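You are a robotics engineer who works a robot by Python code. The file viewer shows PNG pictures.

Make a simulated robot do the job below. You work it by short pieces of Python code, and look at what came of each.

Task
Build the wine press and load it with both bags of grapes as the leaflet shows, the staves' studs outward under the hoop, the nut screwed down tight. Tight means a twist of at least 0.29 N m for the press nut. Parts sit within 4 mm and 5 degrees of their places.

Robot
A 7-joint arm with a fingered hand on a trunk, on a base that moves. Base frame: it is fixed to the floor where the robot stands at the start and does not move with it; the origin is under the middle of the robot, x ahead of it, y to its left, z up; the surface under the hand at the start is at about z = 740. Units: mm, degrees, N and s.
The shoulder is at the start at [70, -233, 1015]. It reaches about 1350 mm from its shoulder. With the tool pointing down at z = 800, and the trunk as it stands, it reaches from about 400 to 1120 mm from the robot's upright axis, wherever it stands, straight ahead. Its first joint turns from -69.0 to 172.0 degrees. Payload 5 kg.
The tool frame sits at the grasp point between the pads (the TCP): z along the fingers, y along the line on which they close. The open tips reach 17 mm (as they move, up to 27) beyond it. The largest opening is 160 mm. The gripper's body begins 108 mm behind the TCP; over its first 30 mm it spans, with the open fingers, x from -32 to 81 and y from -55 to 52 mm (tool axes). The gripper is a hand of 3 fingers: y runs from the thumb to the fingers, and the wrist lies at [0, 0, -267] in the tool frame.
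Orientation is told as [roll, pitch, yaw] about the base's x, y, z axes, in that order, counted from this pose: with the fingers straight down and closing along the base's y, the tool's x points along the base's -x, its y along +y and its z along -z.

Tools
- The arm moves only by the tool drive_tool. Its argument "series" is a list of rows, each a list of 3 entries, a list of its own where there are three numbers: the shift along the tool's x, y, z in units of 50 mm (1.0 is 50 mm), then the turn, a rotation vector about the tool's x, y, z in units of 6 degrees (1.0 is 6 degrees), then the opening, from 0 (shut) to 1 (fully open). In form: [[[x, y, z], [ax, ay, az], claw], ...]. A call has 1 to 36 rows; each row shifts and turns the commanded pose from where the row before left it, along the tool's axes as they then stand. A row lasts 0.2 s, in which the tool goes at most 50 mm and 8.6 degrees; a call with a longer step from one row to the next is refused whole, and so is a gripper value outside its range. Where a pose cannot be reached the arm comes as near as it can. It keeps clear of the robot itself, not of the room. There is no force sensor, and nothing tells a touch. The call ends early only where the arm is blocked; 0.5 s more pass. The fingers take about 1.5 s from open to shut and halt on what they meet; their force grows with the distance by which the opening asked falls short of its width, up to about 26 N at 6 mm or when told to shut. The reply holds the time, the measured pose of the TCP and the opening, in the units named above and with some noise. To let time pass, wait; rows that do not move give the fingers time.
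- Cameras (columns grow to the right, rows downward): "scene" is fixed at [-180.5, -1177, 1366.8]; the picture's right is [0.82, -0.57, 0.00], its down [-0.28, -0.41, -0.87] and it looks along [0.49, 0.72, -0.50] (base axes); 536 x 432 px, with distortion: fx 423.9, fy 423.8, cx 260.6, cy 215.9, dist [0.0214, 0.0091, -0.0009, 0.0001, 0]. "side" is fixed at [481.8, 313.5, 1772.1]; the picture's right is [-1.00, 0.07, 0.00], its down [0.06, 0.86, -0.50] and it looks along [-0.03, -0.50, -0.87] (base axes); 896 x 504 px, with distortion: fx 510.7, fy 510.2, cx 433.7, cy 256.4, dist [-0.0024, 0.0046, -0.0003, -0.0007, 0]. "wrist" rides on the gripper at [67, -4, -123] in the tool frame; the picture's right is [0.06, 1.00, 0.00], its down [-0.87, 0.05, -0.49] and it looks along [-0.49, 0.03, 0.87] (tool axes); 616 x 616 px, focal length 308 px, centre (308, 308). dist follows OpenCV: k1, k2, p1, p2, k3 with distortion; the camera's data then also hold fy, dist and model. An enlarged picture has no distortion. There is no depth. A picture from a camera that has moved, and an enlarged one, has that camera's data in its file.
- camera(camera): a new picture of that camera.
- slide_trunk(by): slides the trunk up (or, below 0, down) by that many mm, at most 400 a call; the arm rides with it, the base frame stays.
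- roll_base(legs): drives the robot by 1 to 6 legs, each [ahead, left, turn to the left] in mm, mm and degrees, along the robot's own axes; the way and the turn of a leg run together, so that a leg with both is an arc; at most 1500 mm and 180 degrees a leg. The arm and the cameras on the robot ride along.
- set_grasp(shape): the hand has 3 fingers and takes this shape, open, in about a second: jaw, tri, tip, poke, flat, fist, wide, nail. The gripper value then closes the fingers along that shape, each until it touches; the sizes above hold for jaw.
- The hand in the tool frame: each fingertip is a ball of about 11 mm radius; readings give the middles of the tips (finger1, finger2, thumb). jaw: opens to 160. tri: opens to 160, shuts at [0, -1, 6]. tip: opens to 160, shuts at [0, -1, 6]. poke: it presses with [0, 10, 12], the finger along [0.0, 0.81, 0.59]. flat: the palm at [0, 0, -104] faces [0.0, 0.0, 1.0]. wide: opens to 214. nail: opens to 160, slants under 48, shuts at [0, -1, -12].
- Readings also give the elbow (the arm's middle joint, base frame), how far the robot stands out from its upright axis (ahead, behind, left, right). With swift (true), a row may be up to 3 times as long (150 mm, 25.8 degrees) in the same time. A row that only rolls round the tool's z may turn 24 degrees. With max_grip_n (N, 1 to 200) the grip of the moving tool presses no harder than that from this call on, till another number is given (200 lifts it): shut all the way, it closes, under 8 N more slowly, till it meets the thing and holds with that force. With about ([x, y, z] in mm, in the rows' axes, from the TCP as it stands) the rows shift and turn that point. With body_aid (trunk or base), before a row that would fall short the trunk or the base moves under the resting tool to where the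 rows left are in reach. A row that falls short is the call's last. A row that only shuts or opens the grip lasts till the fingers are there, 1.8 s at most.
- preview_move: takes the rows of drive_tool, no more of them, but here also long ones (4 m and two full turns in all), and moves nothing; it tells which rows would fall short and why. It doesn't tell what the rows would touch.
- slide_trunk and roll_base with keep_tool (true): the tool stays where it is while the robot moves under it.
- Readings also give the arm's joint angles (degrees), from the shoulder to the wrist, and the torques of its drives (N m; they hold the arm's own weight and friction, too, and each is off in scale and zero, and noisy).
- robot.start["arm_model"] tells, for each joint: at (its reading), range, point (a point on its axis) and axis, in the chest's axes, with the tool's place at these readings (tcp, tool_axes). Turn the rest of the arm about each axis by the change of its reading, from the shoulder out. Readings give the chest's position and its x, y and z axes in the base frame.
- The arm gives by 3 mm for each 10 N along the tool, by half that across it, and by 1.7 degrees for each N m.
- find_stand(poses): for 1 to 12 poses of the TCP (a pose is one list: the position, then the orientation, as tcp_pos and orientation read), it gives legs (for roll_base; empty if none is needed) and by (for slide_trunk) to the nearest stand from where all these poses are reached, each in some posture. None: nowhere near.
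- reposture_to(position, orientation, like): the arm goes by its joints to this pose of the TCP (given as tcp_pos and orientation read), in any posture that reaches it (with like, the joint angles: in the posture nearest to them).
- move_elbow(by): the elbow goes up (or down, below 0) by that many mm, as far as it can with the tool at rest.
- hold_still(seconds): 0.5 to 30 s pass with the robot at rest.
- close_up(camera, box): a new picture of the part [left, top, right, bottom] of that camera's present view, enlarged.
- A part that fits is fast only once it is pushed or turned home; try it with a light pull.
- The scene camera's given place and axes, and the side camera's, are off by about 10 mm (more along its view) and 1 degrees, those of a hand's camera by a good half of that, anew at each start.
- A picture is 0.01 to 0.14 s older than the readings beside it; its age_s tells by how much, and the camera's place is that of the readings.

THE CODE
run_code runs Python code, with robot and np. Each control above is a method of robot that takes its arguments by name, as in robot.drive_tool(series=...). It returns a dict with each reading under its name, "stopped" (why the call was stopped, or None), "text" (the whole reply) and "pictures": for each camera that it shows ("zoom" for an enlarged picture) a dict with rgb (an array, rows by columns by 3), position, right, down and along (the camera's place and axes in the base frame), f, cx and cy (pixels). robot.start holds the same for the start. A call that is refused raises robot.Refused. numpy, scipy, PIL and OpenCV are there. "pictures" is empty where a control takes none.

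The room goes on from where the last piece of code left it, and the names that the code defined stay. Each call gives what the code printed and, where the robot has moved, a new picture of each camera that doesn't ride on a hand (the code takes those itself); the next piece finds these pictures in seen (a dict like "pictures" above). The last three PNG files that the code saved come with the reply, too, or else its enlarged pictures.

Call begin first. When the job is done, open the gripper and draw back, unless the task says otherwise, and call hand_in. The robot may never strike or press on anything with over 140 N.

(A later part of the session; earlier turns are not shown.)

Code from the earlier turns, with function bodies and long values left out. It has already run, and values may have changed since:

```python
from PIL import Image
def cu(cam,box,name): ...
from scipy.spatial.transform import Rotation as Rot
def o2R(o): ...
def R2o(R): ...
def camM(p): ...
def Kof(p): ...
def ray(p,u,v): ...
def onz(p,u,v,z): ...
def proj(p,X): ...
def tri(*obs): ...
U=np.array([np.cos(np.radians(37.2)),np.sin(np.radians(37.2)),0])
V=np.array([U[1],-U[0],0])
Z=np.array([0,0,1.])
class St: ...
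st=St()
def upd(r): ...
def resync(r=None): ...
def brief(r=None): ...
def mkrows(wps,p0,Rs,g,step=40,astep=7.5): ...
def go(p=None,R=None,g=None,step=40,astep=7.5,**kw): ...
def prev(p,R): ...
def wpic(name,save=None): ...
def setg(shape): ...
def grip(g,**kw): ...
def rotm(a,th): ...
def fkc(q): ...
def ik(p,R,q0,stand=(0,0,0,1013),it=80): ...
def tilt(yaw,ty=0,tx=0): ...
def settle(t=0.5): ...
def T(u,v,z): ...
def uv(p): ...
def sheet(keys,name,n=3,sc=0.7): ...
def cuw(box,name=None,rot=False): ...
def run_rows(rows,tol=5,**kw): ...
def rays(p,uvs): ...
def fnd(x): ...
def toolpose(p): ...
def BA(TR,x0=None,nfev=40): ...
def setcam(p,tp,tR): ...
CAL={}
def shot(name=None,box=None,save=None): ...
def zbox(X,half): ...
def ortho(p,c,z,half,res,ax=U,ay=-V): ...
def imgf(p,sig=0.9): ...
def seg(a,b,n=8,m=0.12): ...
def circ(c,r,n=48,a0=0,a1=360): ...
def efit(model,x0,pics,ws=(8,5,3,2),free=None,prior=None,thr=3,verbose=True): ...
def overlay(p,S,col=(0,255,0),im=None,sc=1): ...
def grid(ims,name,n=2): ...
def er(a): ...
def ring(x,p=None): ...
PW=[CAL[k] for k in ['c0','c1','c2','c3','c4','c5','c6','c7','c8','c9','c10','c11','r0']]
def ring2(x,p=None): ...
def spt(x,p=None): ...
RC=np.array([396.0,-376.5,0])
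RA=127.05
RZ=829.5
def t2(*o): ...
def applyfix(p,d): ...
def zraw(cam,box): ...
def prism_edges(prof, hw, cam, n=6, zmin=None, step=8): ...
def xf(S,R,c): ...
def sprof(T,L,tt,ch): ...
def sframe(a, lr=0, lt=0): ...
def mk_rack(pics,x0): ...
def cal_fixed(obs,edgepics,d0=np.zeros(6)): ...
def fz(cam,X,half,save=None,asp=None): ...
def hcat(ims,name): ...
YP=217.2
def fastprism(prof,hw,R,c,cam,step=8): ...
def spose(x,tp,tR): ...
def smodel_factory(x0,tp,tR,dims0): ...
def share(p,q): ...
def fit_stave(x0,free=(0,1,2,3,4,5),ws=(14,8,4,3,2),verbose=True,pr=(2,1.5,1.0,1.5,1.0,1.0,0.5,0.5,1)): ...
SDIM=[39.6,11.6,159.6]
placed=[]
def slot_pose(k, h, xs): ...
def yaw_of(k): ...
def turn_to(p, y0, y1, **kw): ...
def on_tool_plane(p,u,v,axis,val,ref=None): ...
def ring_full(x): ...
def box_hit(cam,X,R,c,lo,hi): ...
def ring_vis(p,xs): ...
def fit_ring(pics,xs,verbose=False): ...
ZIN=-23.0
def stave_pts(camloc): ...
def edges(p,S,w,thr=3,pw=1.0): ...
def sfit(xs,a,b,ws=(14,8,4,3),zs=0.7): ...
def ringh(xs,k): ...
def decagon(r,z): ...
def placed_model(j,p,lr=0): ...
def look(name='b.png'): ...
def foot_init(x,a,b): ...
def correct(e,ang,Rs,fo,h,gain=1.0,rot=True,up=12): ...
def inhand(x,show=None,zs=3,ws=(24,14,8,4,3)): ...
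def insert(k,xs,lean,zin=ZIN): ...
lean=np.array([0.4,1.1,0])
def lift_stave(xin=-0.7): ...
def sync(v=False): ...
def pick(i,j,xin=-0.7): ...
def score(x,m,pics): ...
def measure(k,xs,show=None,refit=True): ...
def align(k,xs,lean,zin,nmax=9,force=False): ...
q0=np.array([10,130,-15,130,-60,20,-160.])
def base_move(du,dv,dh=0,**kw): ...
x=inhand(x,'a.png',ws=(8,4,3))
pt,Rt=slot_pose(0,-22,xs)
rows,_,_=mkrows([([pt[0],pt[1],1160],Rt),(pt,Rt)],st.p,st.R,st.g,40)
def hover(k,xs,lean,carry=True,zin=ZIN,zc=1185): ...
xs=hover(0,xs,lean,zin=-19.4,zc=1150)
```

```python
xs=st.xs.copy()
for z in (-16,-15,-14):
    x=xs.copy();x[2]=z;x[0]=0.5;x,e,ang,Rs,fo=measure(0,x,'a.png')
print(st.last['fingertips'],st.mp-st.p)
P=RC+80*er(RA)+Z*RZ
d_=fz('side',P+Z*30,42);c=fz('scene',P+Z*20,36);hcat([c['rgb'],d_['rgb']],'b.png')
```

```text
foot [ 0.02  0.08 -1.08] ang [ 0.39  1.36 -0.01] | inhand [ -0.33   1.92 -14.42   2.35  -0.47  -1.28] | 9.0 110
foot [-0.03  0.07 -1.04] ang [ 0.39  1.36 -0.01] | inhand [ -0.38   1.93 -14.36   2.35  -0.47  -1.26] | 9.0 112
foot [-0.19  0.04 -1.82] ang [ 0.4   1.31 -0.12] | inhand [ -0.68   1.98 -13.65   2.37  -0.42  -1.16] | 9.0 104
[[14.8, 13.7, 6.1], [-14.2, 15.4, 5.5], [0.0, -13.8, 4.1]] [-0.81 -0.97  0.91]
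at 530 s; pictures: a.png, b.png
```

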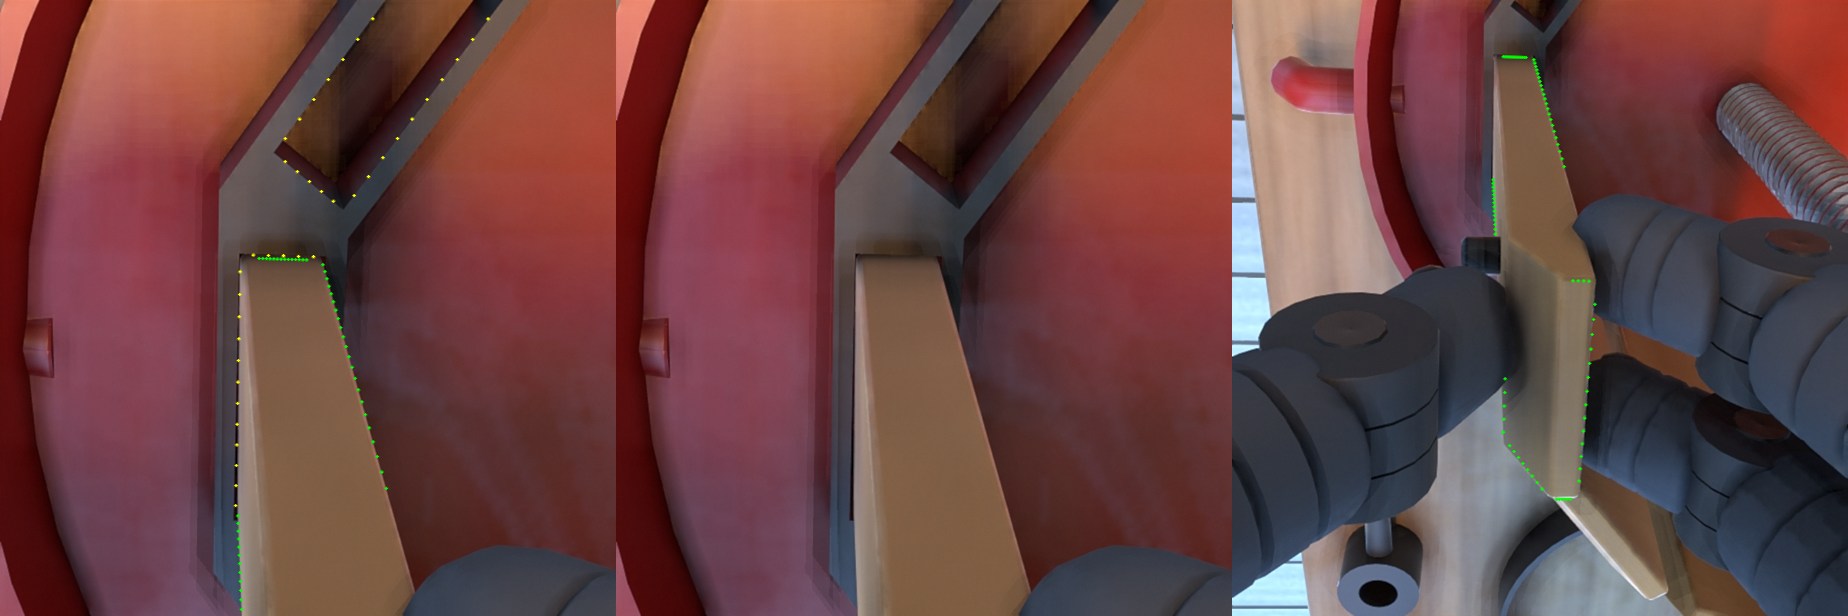

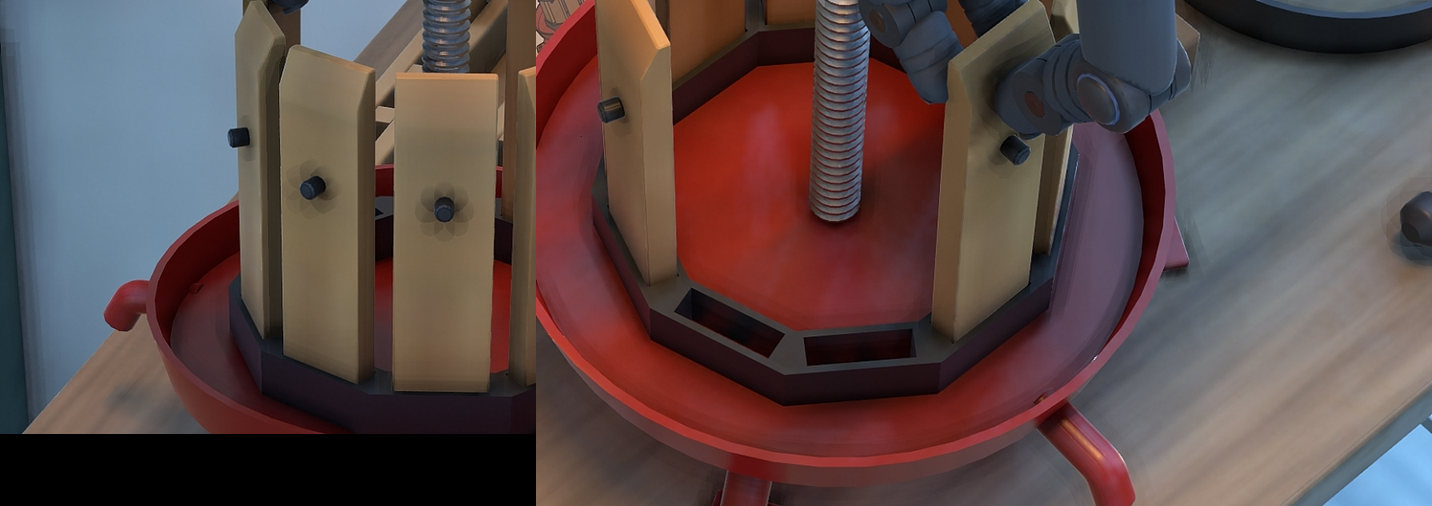

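```python
xs=np.r_[-0.35,1.92,-14.4,2.35,-0.47,-1.27,SDIM];k=0
def seat(k,xs,z0):
    go([st.p[0],st.p[1],z0-7],step=3);settle();h=ringh(xs,k);print('  mid',h)
    assert h[2]<-5.7
    go([st.p[0],st.p[1],z0-18],step=4);settle();h=ringh(xs,k);print('  mid',h)
    assert h[2]<-16.5
    go([st.p[0],st.p[1],z0-22.7],step=3);settle();h=ringh(xs,k);print('  seated',h)
    assert -22.6<h[2]<-19.0
    go(st.p+[0,0,2.0],step=3);grip(0.14)
    go(st.p+[0,0,50],step=12);go([st.p[0],st.p[1],1090]);placed.append(k)
seat(0,xs,st.p[2]+1.05);look('a.png')
xs=pick(3,0)
```

```text
mid [-0.51 -0.26 -7.47]
  mid [ -0.29  -0.4  -18.95]
  seated [ -0.29   0.1  -20.87]
sync [ 0.65  1.22 -1.34]
pick 3 0 seen off [ 1.69 -0.95] rel [ 1.47  0.08 31.92] q [-42.4, 135.0, 21.9, 103.9, -53.6, 23.2, -145.1]
inhand [  0.16   1.57 -23.19   1.02  -0.29  -0.96] 8.4 98
at 554 s; pictures: scene, side, a.png, h.png
```

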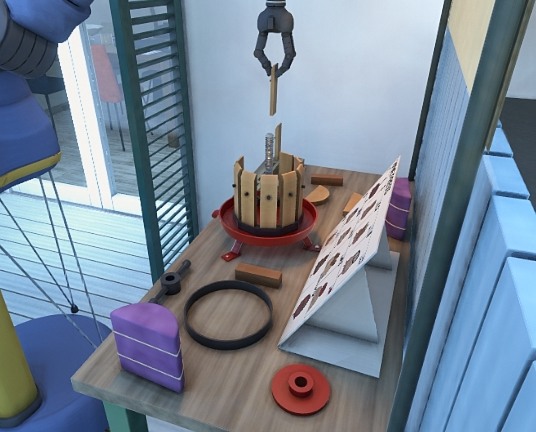

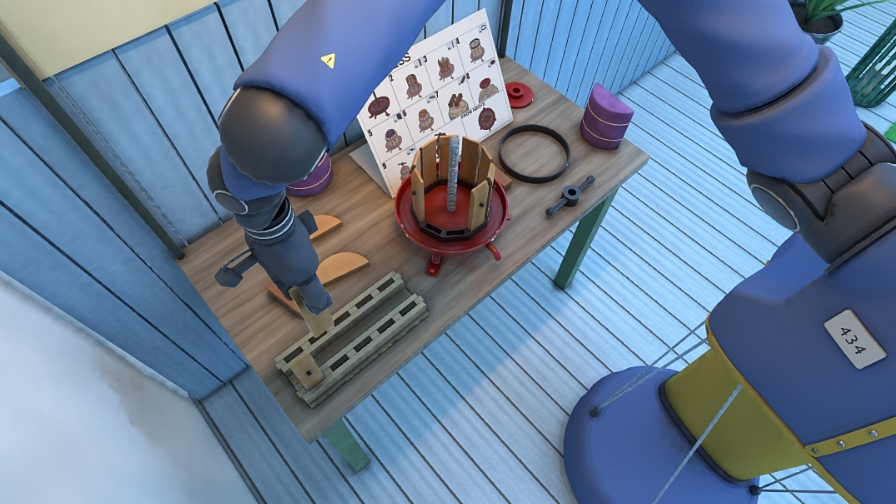

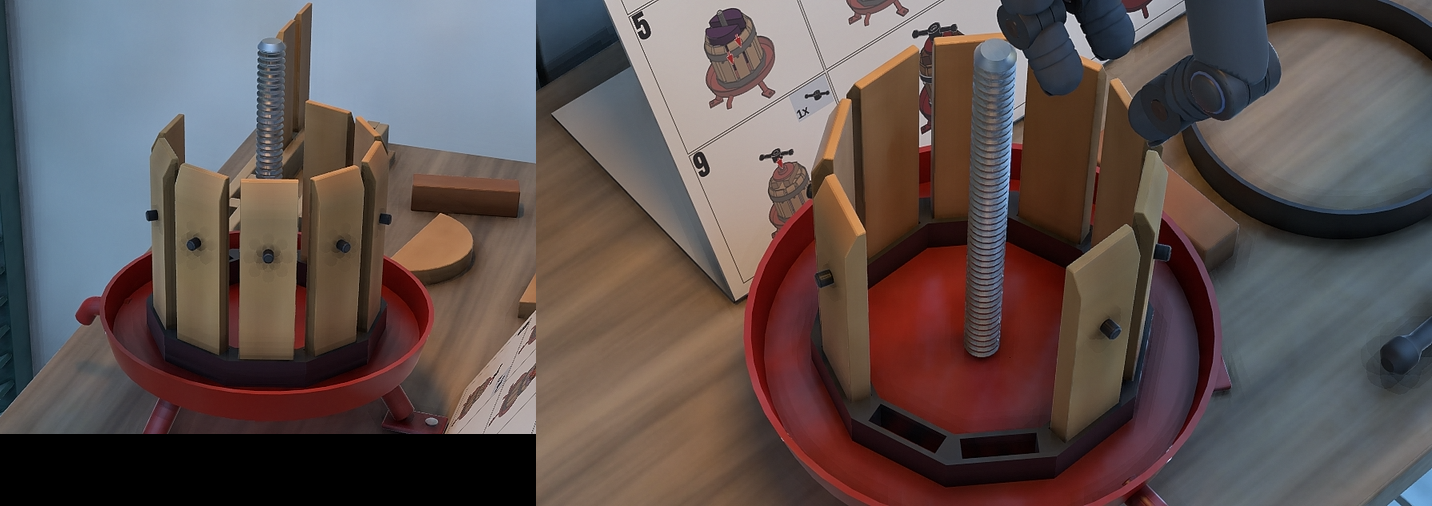

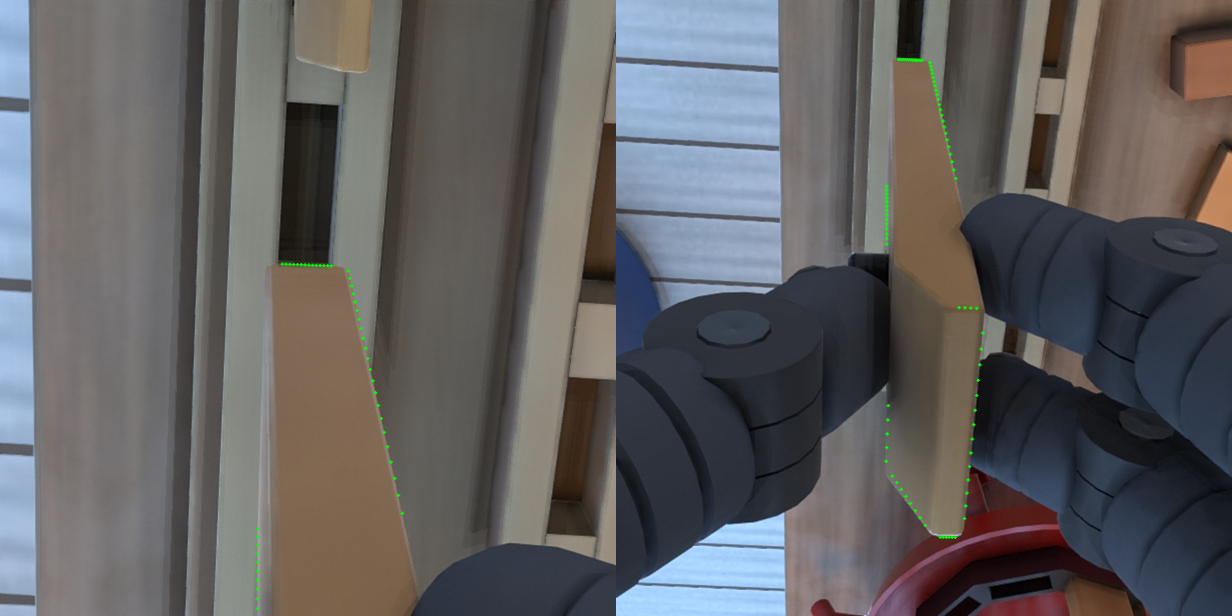

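```python
xs=hover(9,xs,lean,zc=1150);insert(9,xs,lean);look('a.png')
xs=pick(4,0,xin=-0.4)
```

```text
sync [-1.46  0.89 -0.63]
q [19.9, 120.3, -28.6, 131.6, -67.5, 17.2, -123.0]
foot [-0.37  1.02 28.21] ang [ 0.59  1.26 -0.36] | inhand [ -0.05   1.64 -23.65   1.15  -0.41  -0.5 ] | 8.5 119
foot [1.32 0.23 4.84] ang [ 0.4   1.13 -1.5 ] | inhand [  0.62   1.5  -25.01   1.11  -0.57  -0.62] | 8.5 121
foot [-0.87  0.31  3.19] ang [0.23 1.38 0.58] | inhand [  0.75   1.48 -25.22   1.06  -0.82  -0.51] | 8.3 121
foot [1.16 0.45 0.91] ang [0.89 0.4  0.23] | inhand [  0.46   1.52 -25.05   1.23  -0.1   -0.54] | 8.3 121
foot [-1.99  0.32  0.73] ang [ 0.87  0.94 -0.1 ] | inhand [ -0.46   1.85 -22.61   1.3   -0.63  -0.24] | 8.3 120
foot [-0.5  -1.35  1.66] ang [0.96 0.78 0.59] | inhand [ -0.46   1.83 -22.67   1.32  -0.48  -0.25] | 8.3 115
foot [0.08 0.3  3.72] ang [ 0.12  1.26 -0.86] | inhand [  0.23   1.66 -24.17   1.28  -0.62  -0.38] | 8.3 121
foot [0.45 0.67 2.33] ang [0.59 1.23 0.9 ] | inhand [  0.8    1.52 -25.22   1.23  -0.76  -0.45] | 8.3 121
foot [0.15 0.33 1.06] ang [ 0.4   0.65 -0.61] | inhand [ -0.49   1.86 -22.61   1.35  -0.48  -0.25] | 8.3 120
foot [ 0.74 -1.05  3.16] ang [-0.01  1.35  0.67] | inhand [  0.58   1.57 -24.83   1.26  -0.71  -0.45] | 8.3 122
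foot [-0.47 -0.46  1.72] ang [ 0.73  0.82 -0.14] | inhand [ -0.16   1.78 -23.33   1.33  -0.55  -0.34] | 8.3 118
Traceback (most recent call last):
  File "code62", line 2, in <module>
    xs=hover(9,xs,lean,zc=1150);insert(9,xs,lean);look('a.png')
                                ~~~~~~^^^^^^^^^^^
  File "code46", line 26, in insert
    if not ok: st.xs=xs;raise RuntimeError('not aligned')
                        ^^^^^^^^^^^^^^^^^^^^^^^^^^^^^^^^^
RuntimeError: not aligned
at 579 s; pictures: scene, side, m.png
```

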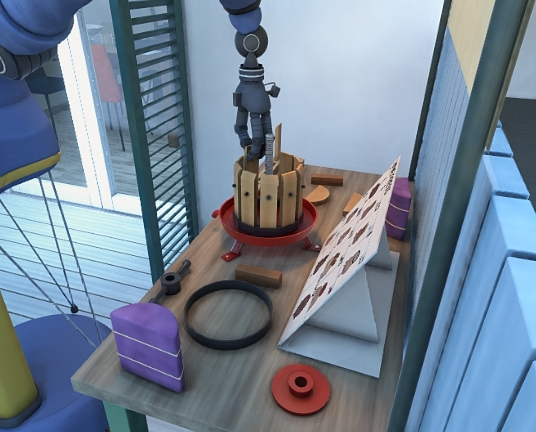

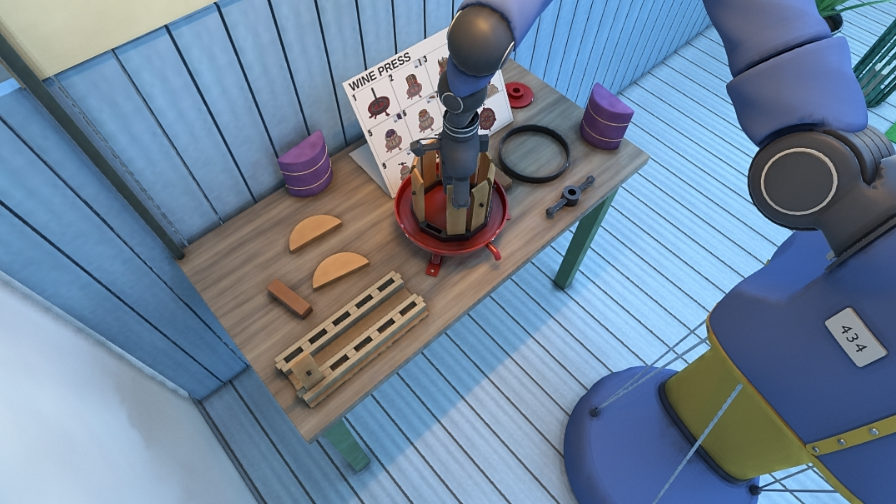

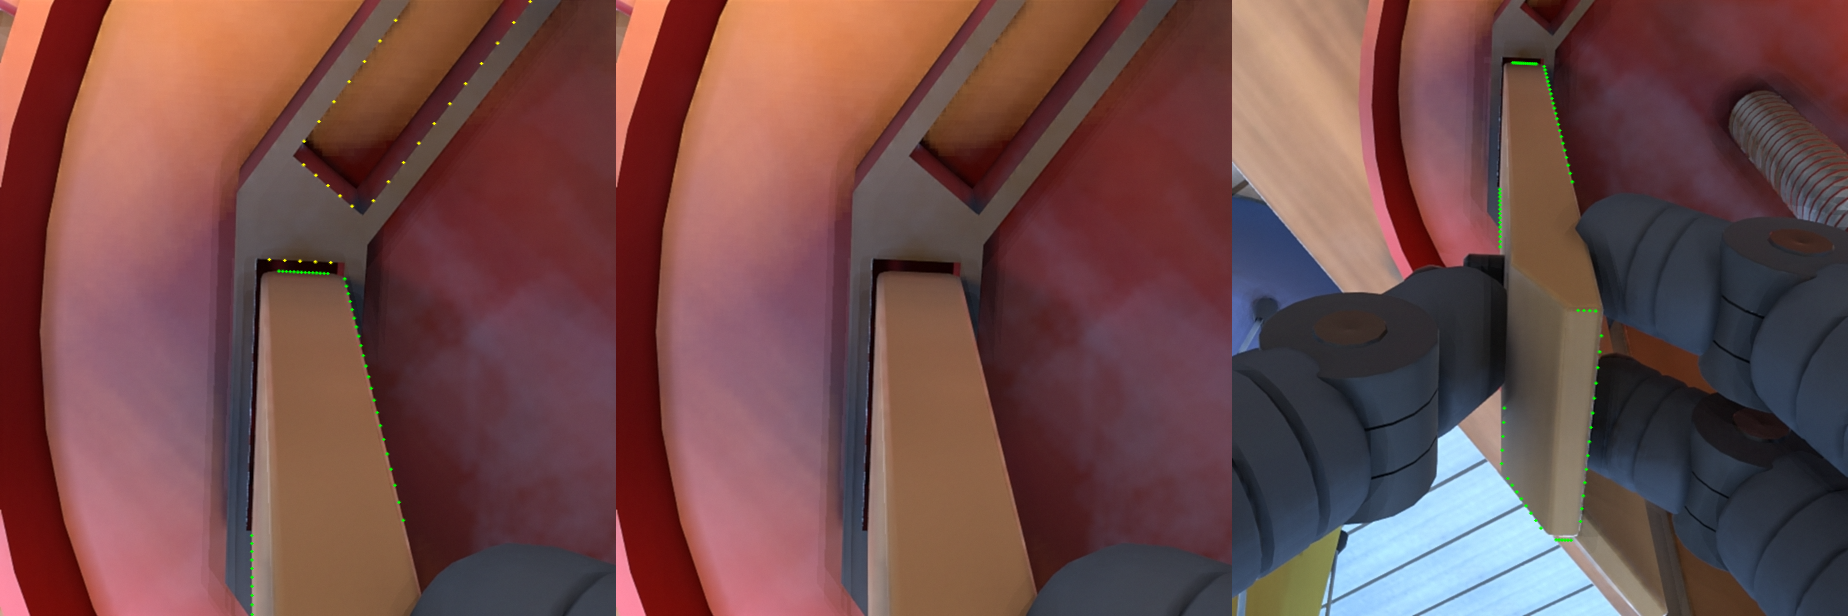

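```python
_sfit0=sfit
def sfit(xs,a,b,ws=(14,8,4,3),zs=0.7):
    x=np.array(xs,float)
    for rep in range(2):
        R,c=spose(x,a['tp'],a['tR']);P=stave_pts(R.T@(a['position']-c))
        def m(x,p): return xf(P,*spose(x,a['tp'],a['tR']))
        x=efit(m,x,[a,b],ws=ws if rep==0 else (3,),free=[0,1,3,4,5] if zs<0.5 else [0,1,2,3,4,5],prior=(2,2,zs,2,2,1,1,1,1),verbose=False,thr=3)
    return x,m
def align(k,xs,lean,zin,nmax=9,force=False):
    for i in range(nmax+1):
        xs[2]=zin;xs,e,ang,Rs,fo=measure(k,xs,'m.png');da=ang-lean
        assert np.abs(e[:2]).max()<6 and np.abs(da).max()<3.5
        if np.abs(e[:2]).max()<(0.3 if i<3 else 0.38) and e[2]<4 and abs(ang[2])<0.55 and not(force and i==0): return xs,e,Rs,True
        da=np.where(np.abs(da)>[0.9,0.9,0.45],da*0.5,0)
        if i<nmax: correct(e,da,Rs,fo,2.4,gain=0.85 if np.abs(e[:2]).max()>1.3 else 0.55,up=8)
    return xs,e,Rs,False
xs=st.xs;insert(9,xs,lean,-23.0);look('a.png')
xs=pick(4,0,xin=-0.4)
```

```text
foot [-0.54 -0.46  1.4 ] ang [ 0.74  0.82 -0.18] | inhand [ -0.25   1.81 -23.     1.34  -0.54  -0.31] | 8.3 121
foot [-1.65 -0.99  2.49] ang [ 0.43  1.41 -0.93] | inhand [ -0.13   1.47 -23.     0.99  -1.13   0.27] | 8.9 119
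foot [-0.03 -0.23  1.41] ang [ 0.38  1.51 -0.29] | inhand [ -0.18   1.46 -23.     0.99  -1.11   0.29] | 8.8 119
  entered? [ 0.01 -0.09 -1.99]
foot [-0.94  0.76  3.33] ang [0.64 1.83 0.23] | inhand [  0.16   1.4  -23.     1.24  -1.53  -0.19] | 8.5 118
foot [0.86 0.64 1.89] ang [0.82 1.15 0.56] | inhand [ -0.31   1.56 -23.     1.45  -0.86  -0.54] | 8.5 118
foot [0.23 0.59 3.15] ang [0.9  1.18 0.54] | inhand [ -0.26   1.57 -23.     1.47  -0.84  -0.56] | 8.5 117
foot [-0.04  0.28  2.11] ang [0.98 1.23 0.03] | inhand [ -0.27   1.57 -23.     1.48  -0.83  -0.56] | 8.5 118
  entered? [-0.05  0.09 -1.97]
foot [-0.12  0.26  3.5 ] ang [0.95 1.14 0.19] | inhand [ -0.21   1.57 -23.     1.5   -0.77  -0.66] | 8.5 120
foot [-0.35 -0.31  2.07] ang [0.98 1.16 0.12] | inhand [ -0.25   1.57 -23.     1.5   -0.76  -0.64] | 8.5 118
foot [0.4  0.35 3.02] ang [ 0.94  1.17 -0.25] | inhand [ -0.25   1.57 -23.     1.5   -0.76  -0.64] | 8.5 118
foot [ 0.08 -1.15  2.08] ang [0.31 1.22 0.04] | inhand [ -0.12   1.   -23.     0.82  -0.79  -0.76] | 7.7 119
foot [-0.31 -0.6   2.16] ang [0.29 1.25 0.17] | inhand [ -0.07   0.99 -23.     0.82  -0.81  -0.77] | 7.7 119
foot [0.06 0.28 1.91] ang [ 0.3   1.24 -0.51] | inhand [ -0.1    0.99 -23.     0.82  -0.8   -0.78] | 7.7 120
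  entered? [-0.14 -0.51 -2.62]
  mid [-0.23 -0.74 -6.23]
  mid [ -0.07  -0.48 -16.87]
  seated [ -0.26  -0.69 -20.4 ]
sync [-0.54 -0.08 -0.46]
pick 4 0 seen off [ 2.24 -1.35] rel [ 1.71 -0.6  31.66] q [-48.7, 137.8, 27.7, 95.6, -55.8, 25.8, -147.1]
inhand [  0.31   0.24 -24.04   0.62  -0.8   -0.84] 7.4 109
at 625 s; pictures: scene, side, m.png, a.png, h.png
```

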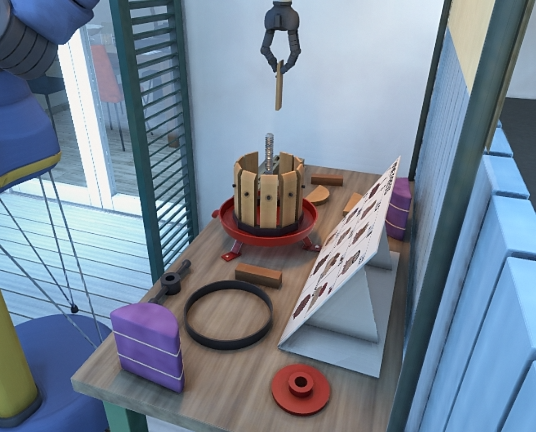

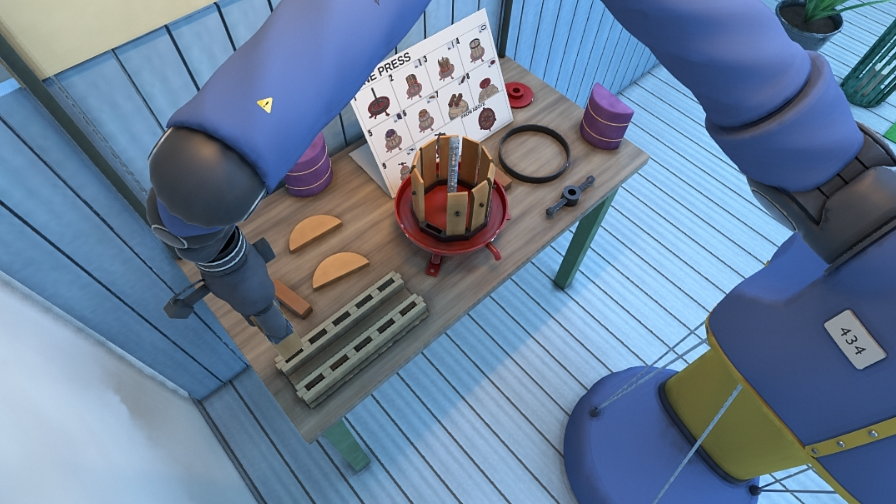

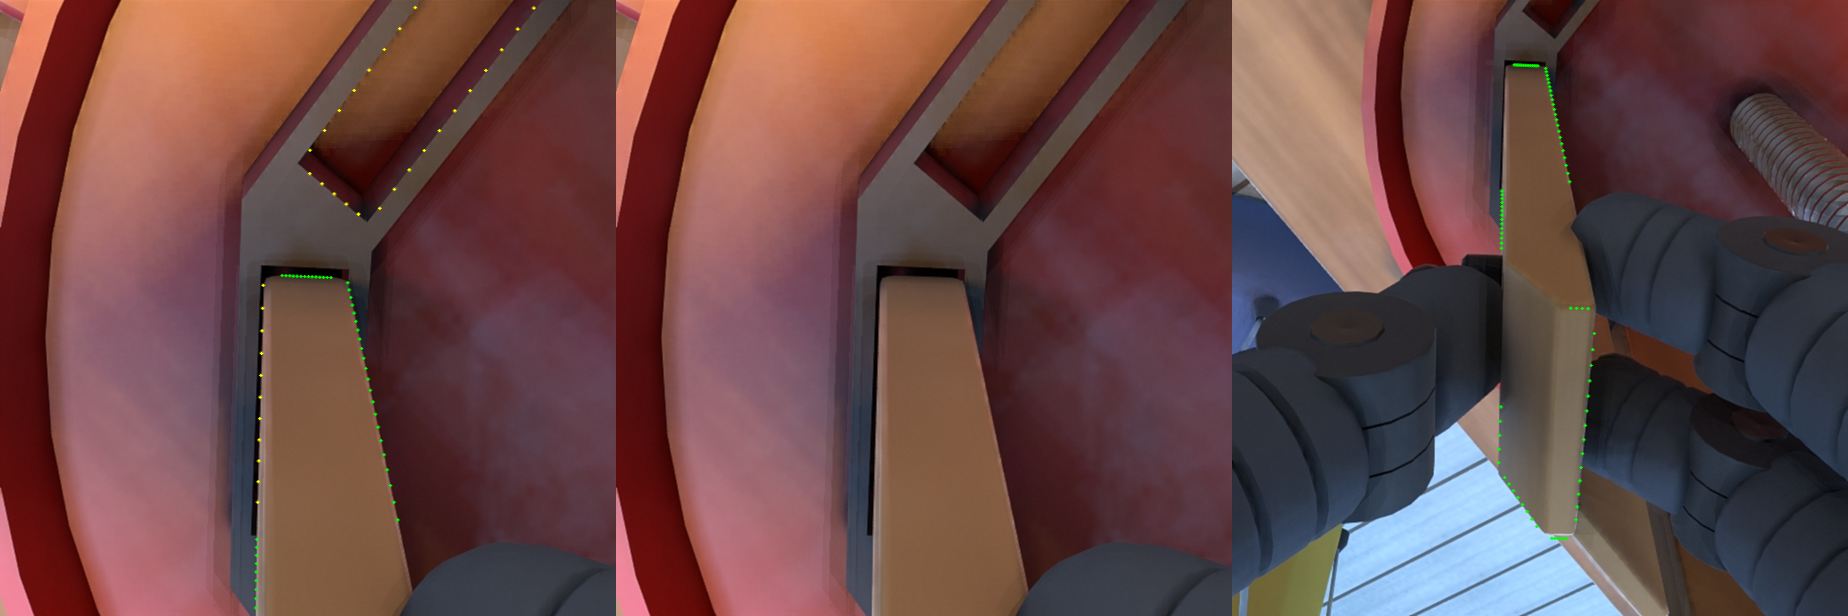

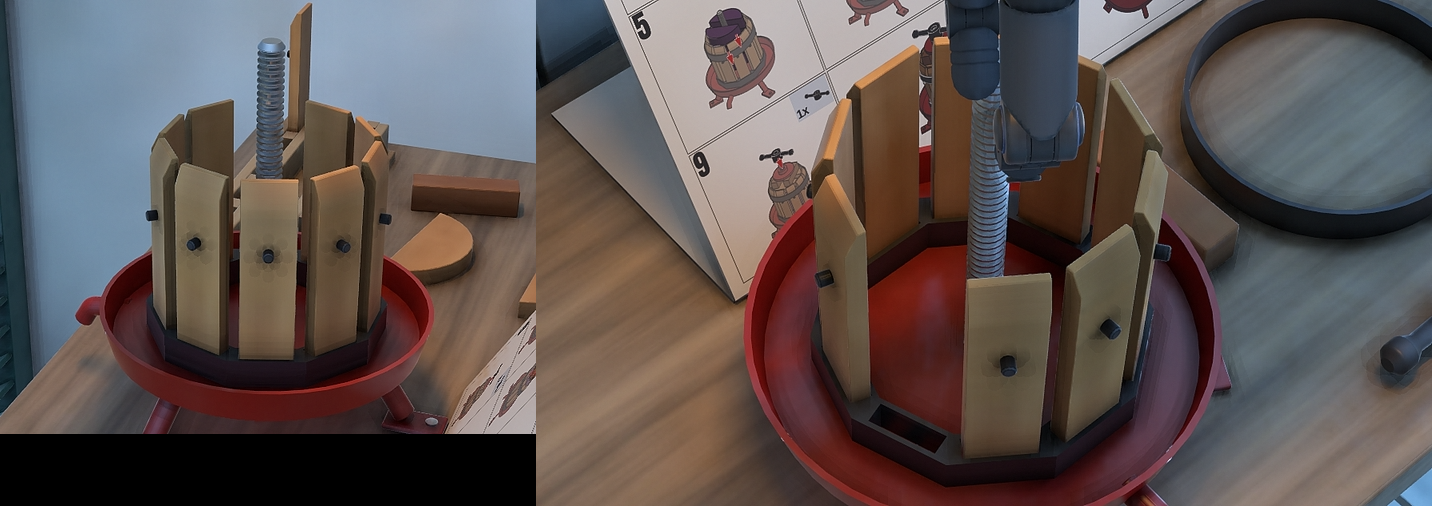

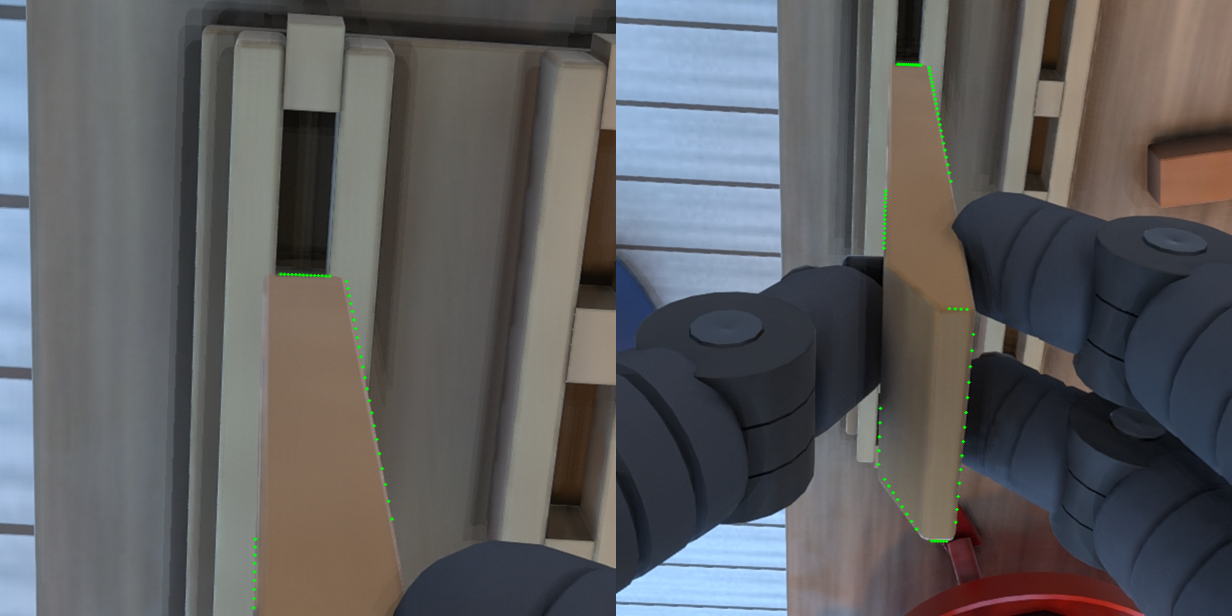

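```python
def dec(x,p=None): return np.vstack([decagon(x[0],RZ),decagon(x[1],RZ)])
PZ=[CAL['pz%d'%i] for i in range(1,4)]
xd=efit(dec,[70.5,89.5],PZ+PW,ws=(4,2))
def rim(x,p=None): return np.vstack([circ(RC+Z*x[0],x[1],60),circ(RC+Z*x[0],x[2],60)])
for z0 in (838,):
    xm=efit(rim,[z0,131,135],PW,ws=(6,4,2))
a1=overlay(CAL['c0'],np.vstack([dec(xd),rim(xm)]));a2=overlay(CAL['c11'],np.vstack([dec(xd),rim(xm)]))
hcat([a1,a2],'a.png')
k=8;lean8=np.array([1.0,0.0,0])
pt,Rt=slot_pose(k,0,xs);Rs=sframe(RA+36*k);dR=Rot.from_rotvec(Rs@np.radians(lean8)).as_matrix()
foot=RC+80*er(RA+36*k)+Z*RZ;pt=foot+dR@(pt-foot)+Z*30;Rt=dR@Rt
go([st.p[0],st.p[1],1140]);turn_to([pt[0],pt[1],1140],st.yaw,yaw_of(k),tol=7);st.yaw=yaw_of(k)
go([pt[0],pt[1],1130],Rt);sync(True)
x=inhand(xs,'b.png',zs=0.7,ws=(10,6,4,3));xs=x
pt,Rt=slot_pose(k,0,xs);pt=foot+dR@(pt-foot)+Z*30;Rt=dR@Rt
go([pt[0],pt[1],1120],Rt);go(pt,Rt,step=18);settle()
a=shot(box=[200,185,430,415]);b=shot(box=[255,160,365,270]);c=shot(box=[225,20,525,320])
hcat([b['rgb'],a['rgb'],c['rgb']],'c.png')
```

```text
fit [70.2  89.26] n 1464 med 0.35
fit [840.52 123.03 132.87] n 1034 med 0.92
sync [ 1.46 -1.94 -0.58]
inhand [ -0.62   0.78 -23.19   1.19  -0.53  -0.52] [[15.5, 13.2, 7.4], [-15.0, 14.8, 5.3], [0.1, -15.2, 4.4]] 7.3
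at 635 s; pictures: scene, side, a.png, b.png, c.png
```

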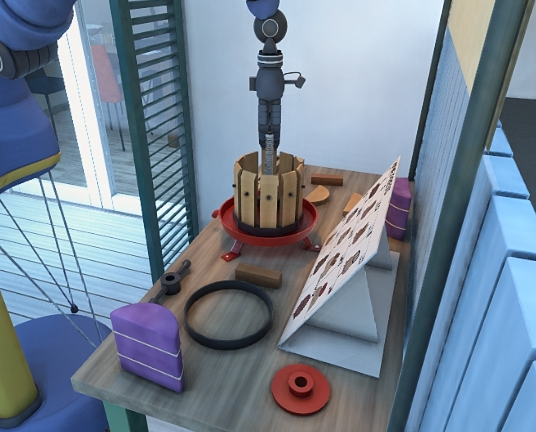

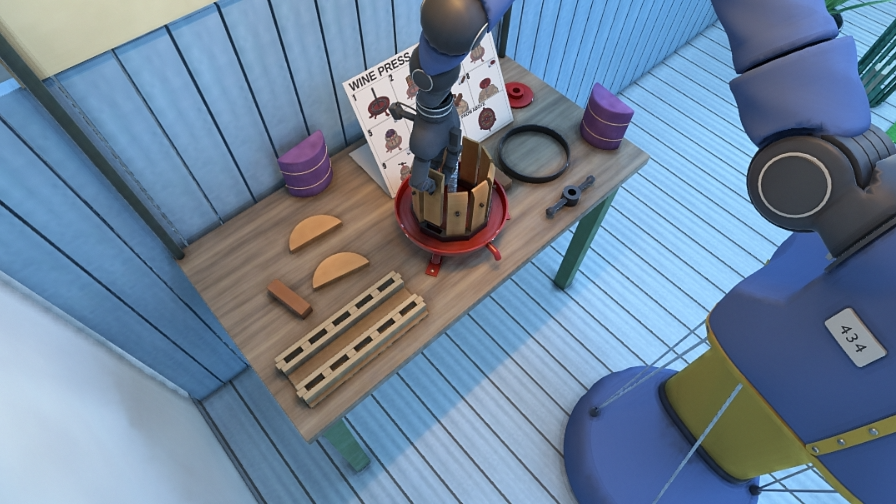

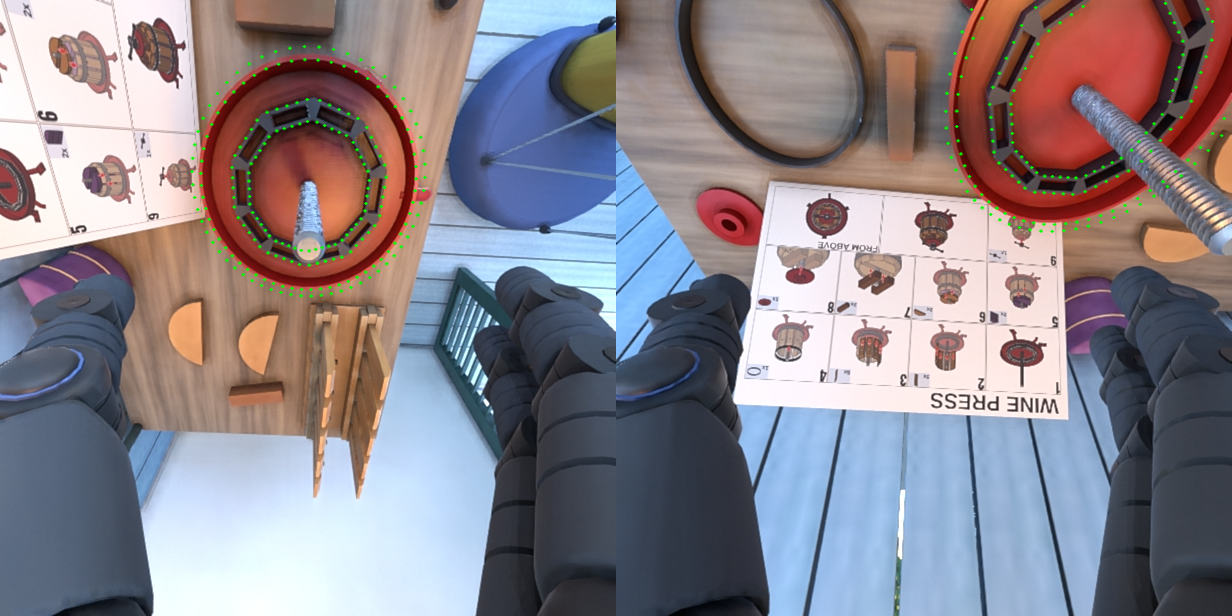

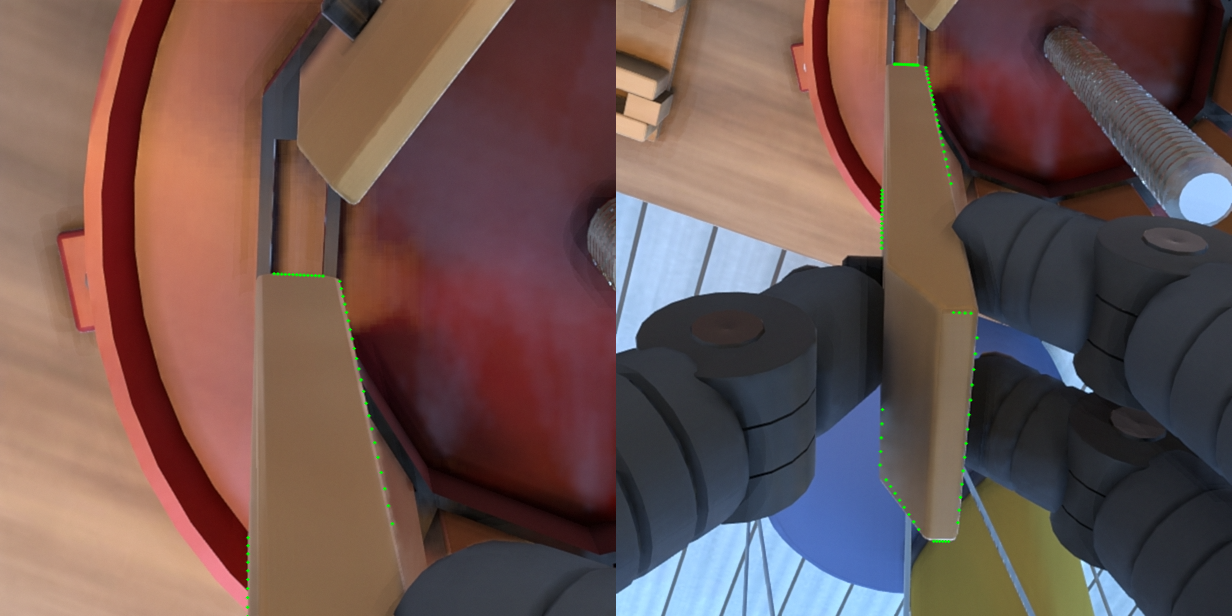

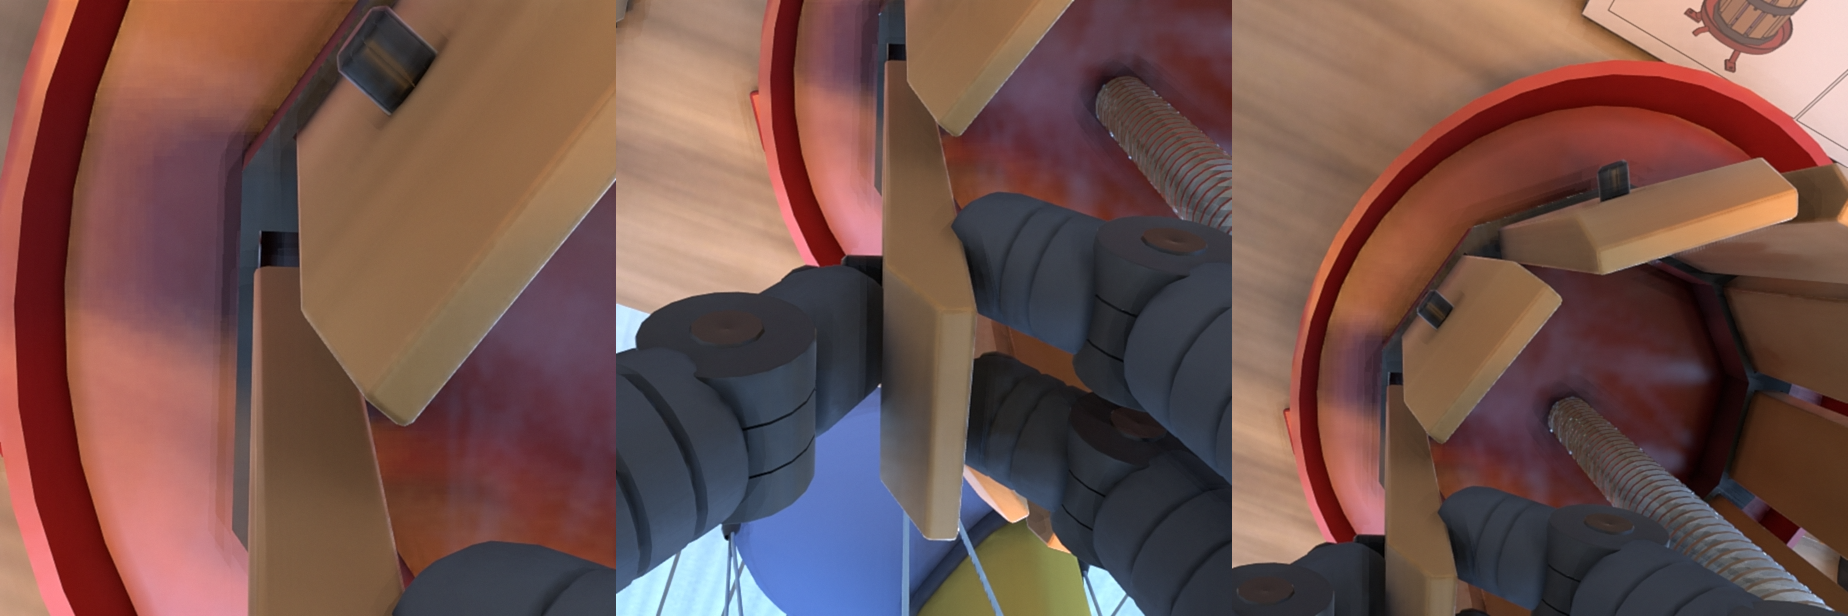

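```python
def occl(cam,X,js):
    hid=np.zeros(len(X),bool)
    for j in js: hid|=box_hit(cam,X,sframe(RA+36*j),RC+80*er(RA+36*j),[-21,-7.3,800],[21,7.3,969.5])
    return hid
def measure8(xs,show='m.png'):
    k=8
    a=shot(box=[200,185,430,415]);b=share(shot(box=[255,160,365,270]),a)
    W,Tt,L=SDIM;x=np.array(xs,float)
    for ws in ((10,6,4,3),(3,)):
        R,c=spose(x,a['tp'],a['tR']);P=stave_pts(R.T@(a['position']-c))
        P=np.vstack([P,seg([W/2-.25,Tt/2-4.3,-L+.25],[W/2-.25,Tt/2-1.3,-L+.25],12,0.0),seg([W/2-.5,-Tt/2,-70],[W/2-.5,-Tt/2,-45],10,0.0)])
        P=P[~occl(a['position'],xf(P,R,c)[:,:3],[7])]
        def m(x,p): return xf(P,*spose(x,a['tp'],a['tR']))
        x=efit(m,x,[a,b],ws=ws,free=[0,1,3,4,5],prior=(1,1,1,1,1,.5,1,1,1),verbose=False,thr=3)
    R,top=spose(x,a['tp'],a['tR']);foot=top-R[:,2]*L
    az=RA+36*k;Rs=sframe(az);sc=RC+80*er(az)+Z*RZ
    Sl=np.vstack([seg([20.25,1.8,0],[20.25,5.6,0],14,0),seg([18,6.25,0],[-18,6.25,0],10,0),seg([27,9.26,0],[-26,9.26,0],24,0),seg([29.0,9.26,0],[29+12*0.809,9.26-12*0.588,0],6,0.15)])
    Sw=xf(Sl,Rs,sc);vis=~occl(a['position'],Sw[:,:3],[7])&~box_hit(a['position'],Sw[:,:3],R,top,[-20.3,-6.1,-160],[20.3,6.1,1])
    Sw=Sw[vis]
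    def mr(y,p): return Sw+np.r_[Rs@[y[0],y[1],0],0,0,0]
    y=efit(mr,[0,0],[b],ws=(6,4,3),prior=[2,2],verbose=False,thr=3)
    e=Rs.T@(foot-sc)-[y[0],y[1],0];ang=np.degrees(Rot.from_matrix(Rs.T@R).as_rotvec())
    print('foot',e,'ang',ang,'| inhand',x[:6],'| ring',y,st.last['opening'])
    hcat([overlay(b,mr(y,b),(255,255,0),overlay(b,m(x,b))),b['rgb'],overlay(a,m(x,a))],show)
    return x,e,ang,Rs,foot-a['tp']
xs[2]=-23.3
xs,e,ang,Rs,fo=measure8(xs,'a.png')
assert np.abs(e[:2]).max()<4 and np.abs(ang-lean8).max()<2
correct(e,(ang-lean8)*0.6,Rs,fo,3.5,up=12)
xs,e,ang,Rs,fo=measure8(xs,'b.png')
d_=fz('side',RC+80*er(RA+36*8)+Z*RZ,42,'c.png')
```

```text
foot [ 1.33  0.42 31.33] ang [ 1.09 -0.51  0.28] | inhand [ -0.63   0.73 -23.3    1.21  -0.13  -0.92] | ring [-0.32 -0.01] 7.4
foot [ 0.91 -0.17  3.19] ang [ 1.12 -0.39  0.39] | inhand [ -0.63   0.78 -23.3    1.27  -0.14  -1.  ] | ring [0.5  0.63] 7.4
at 637 s; pictures: scene, side, a.png, b.png, c.png
```

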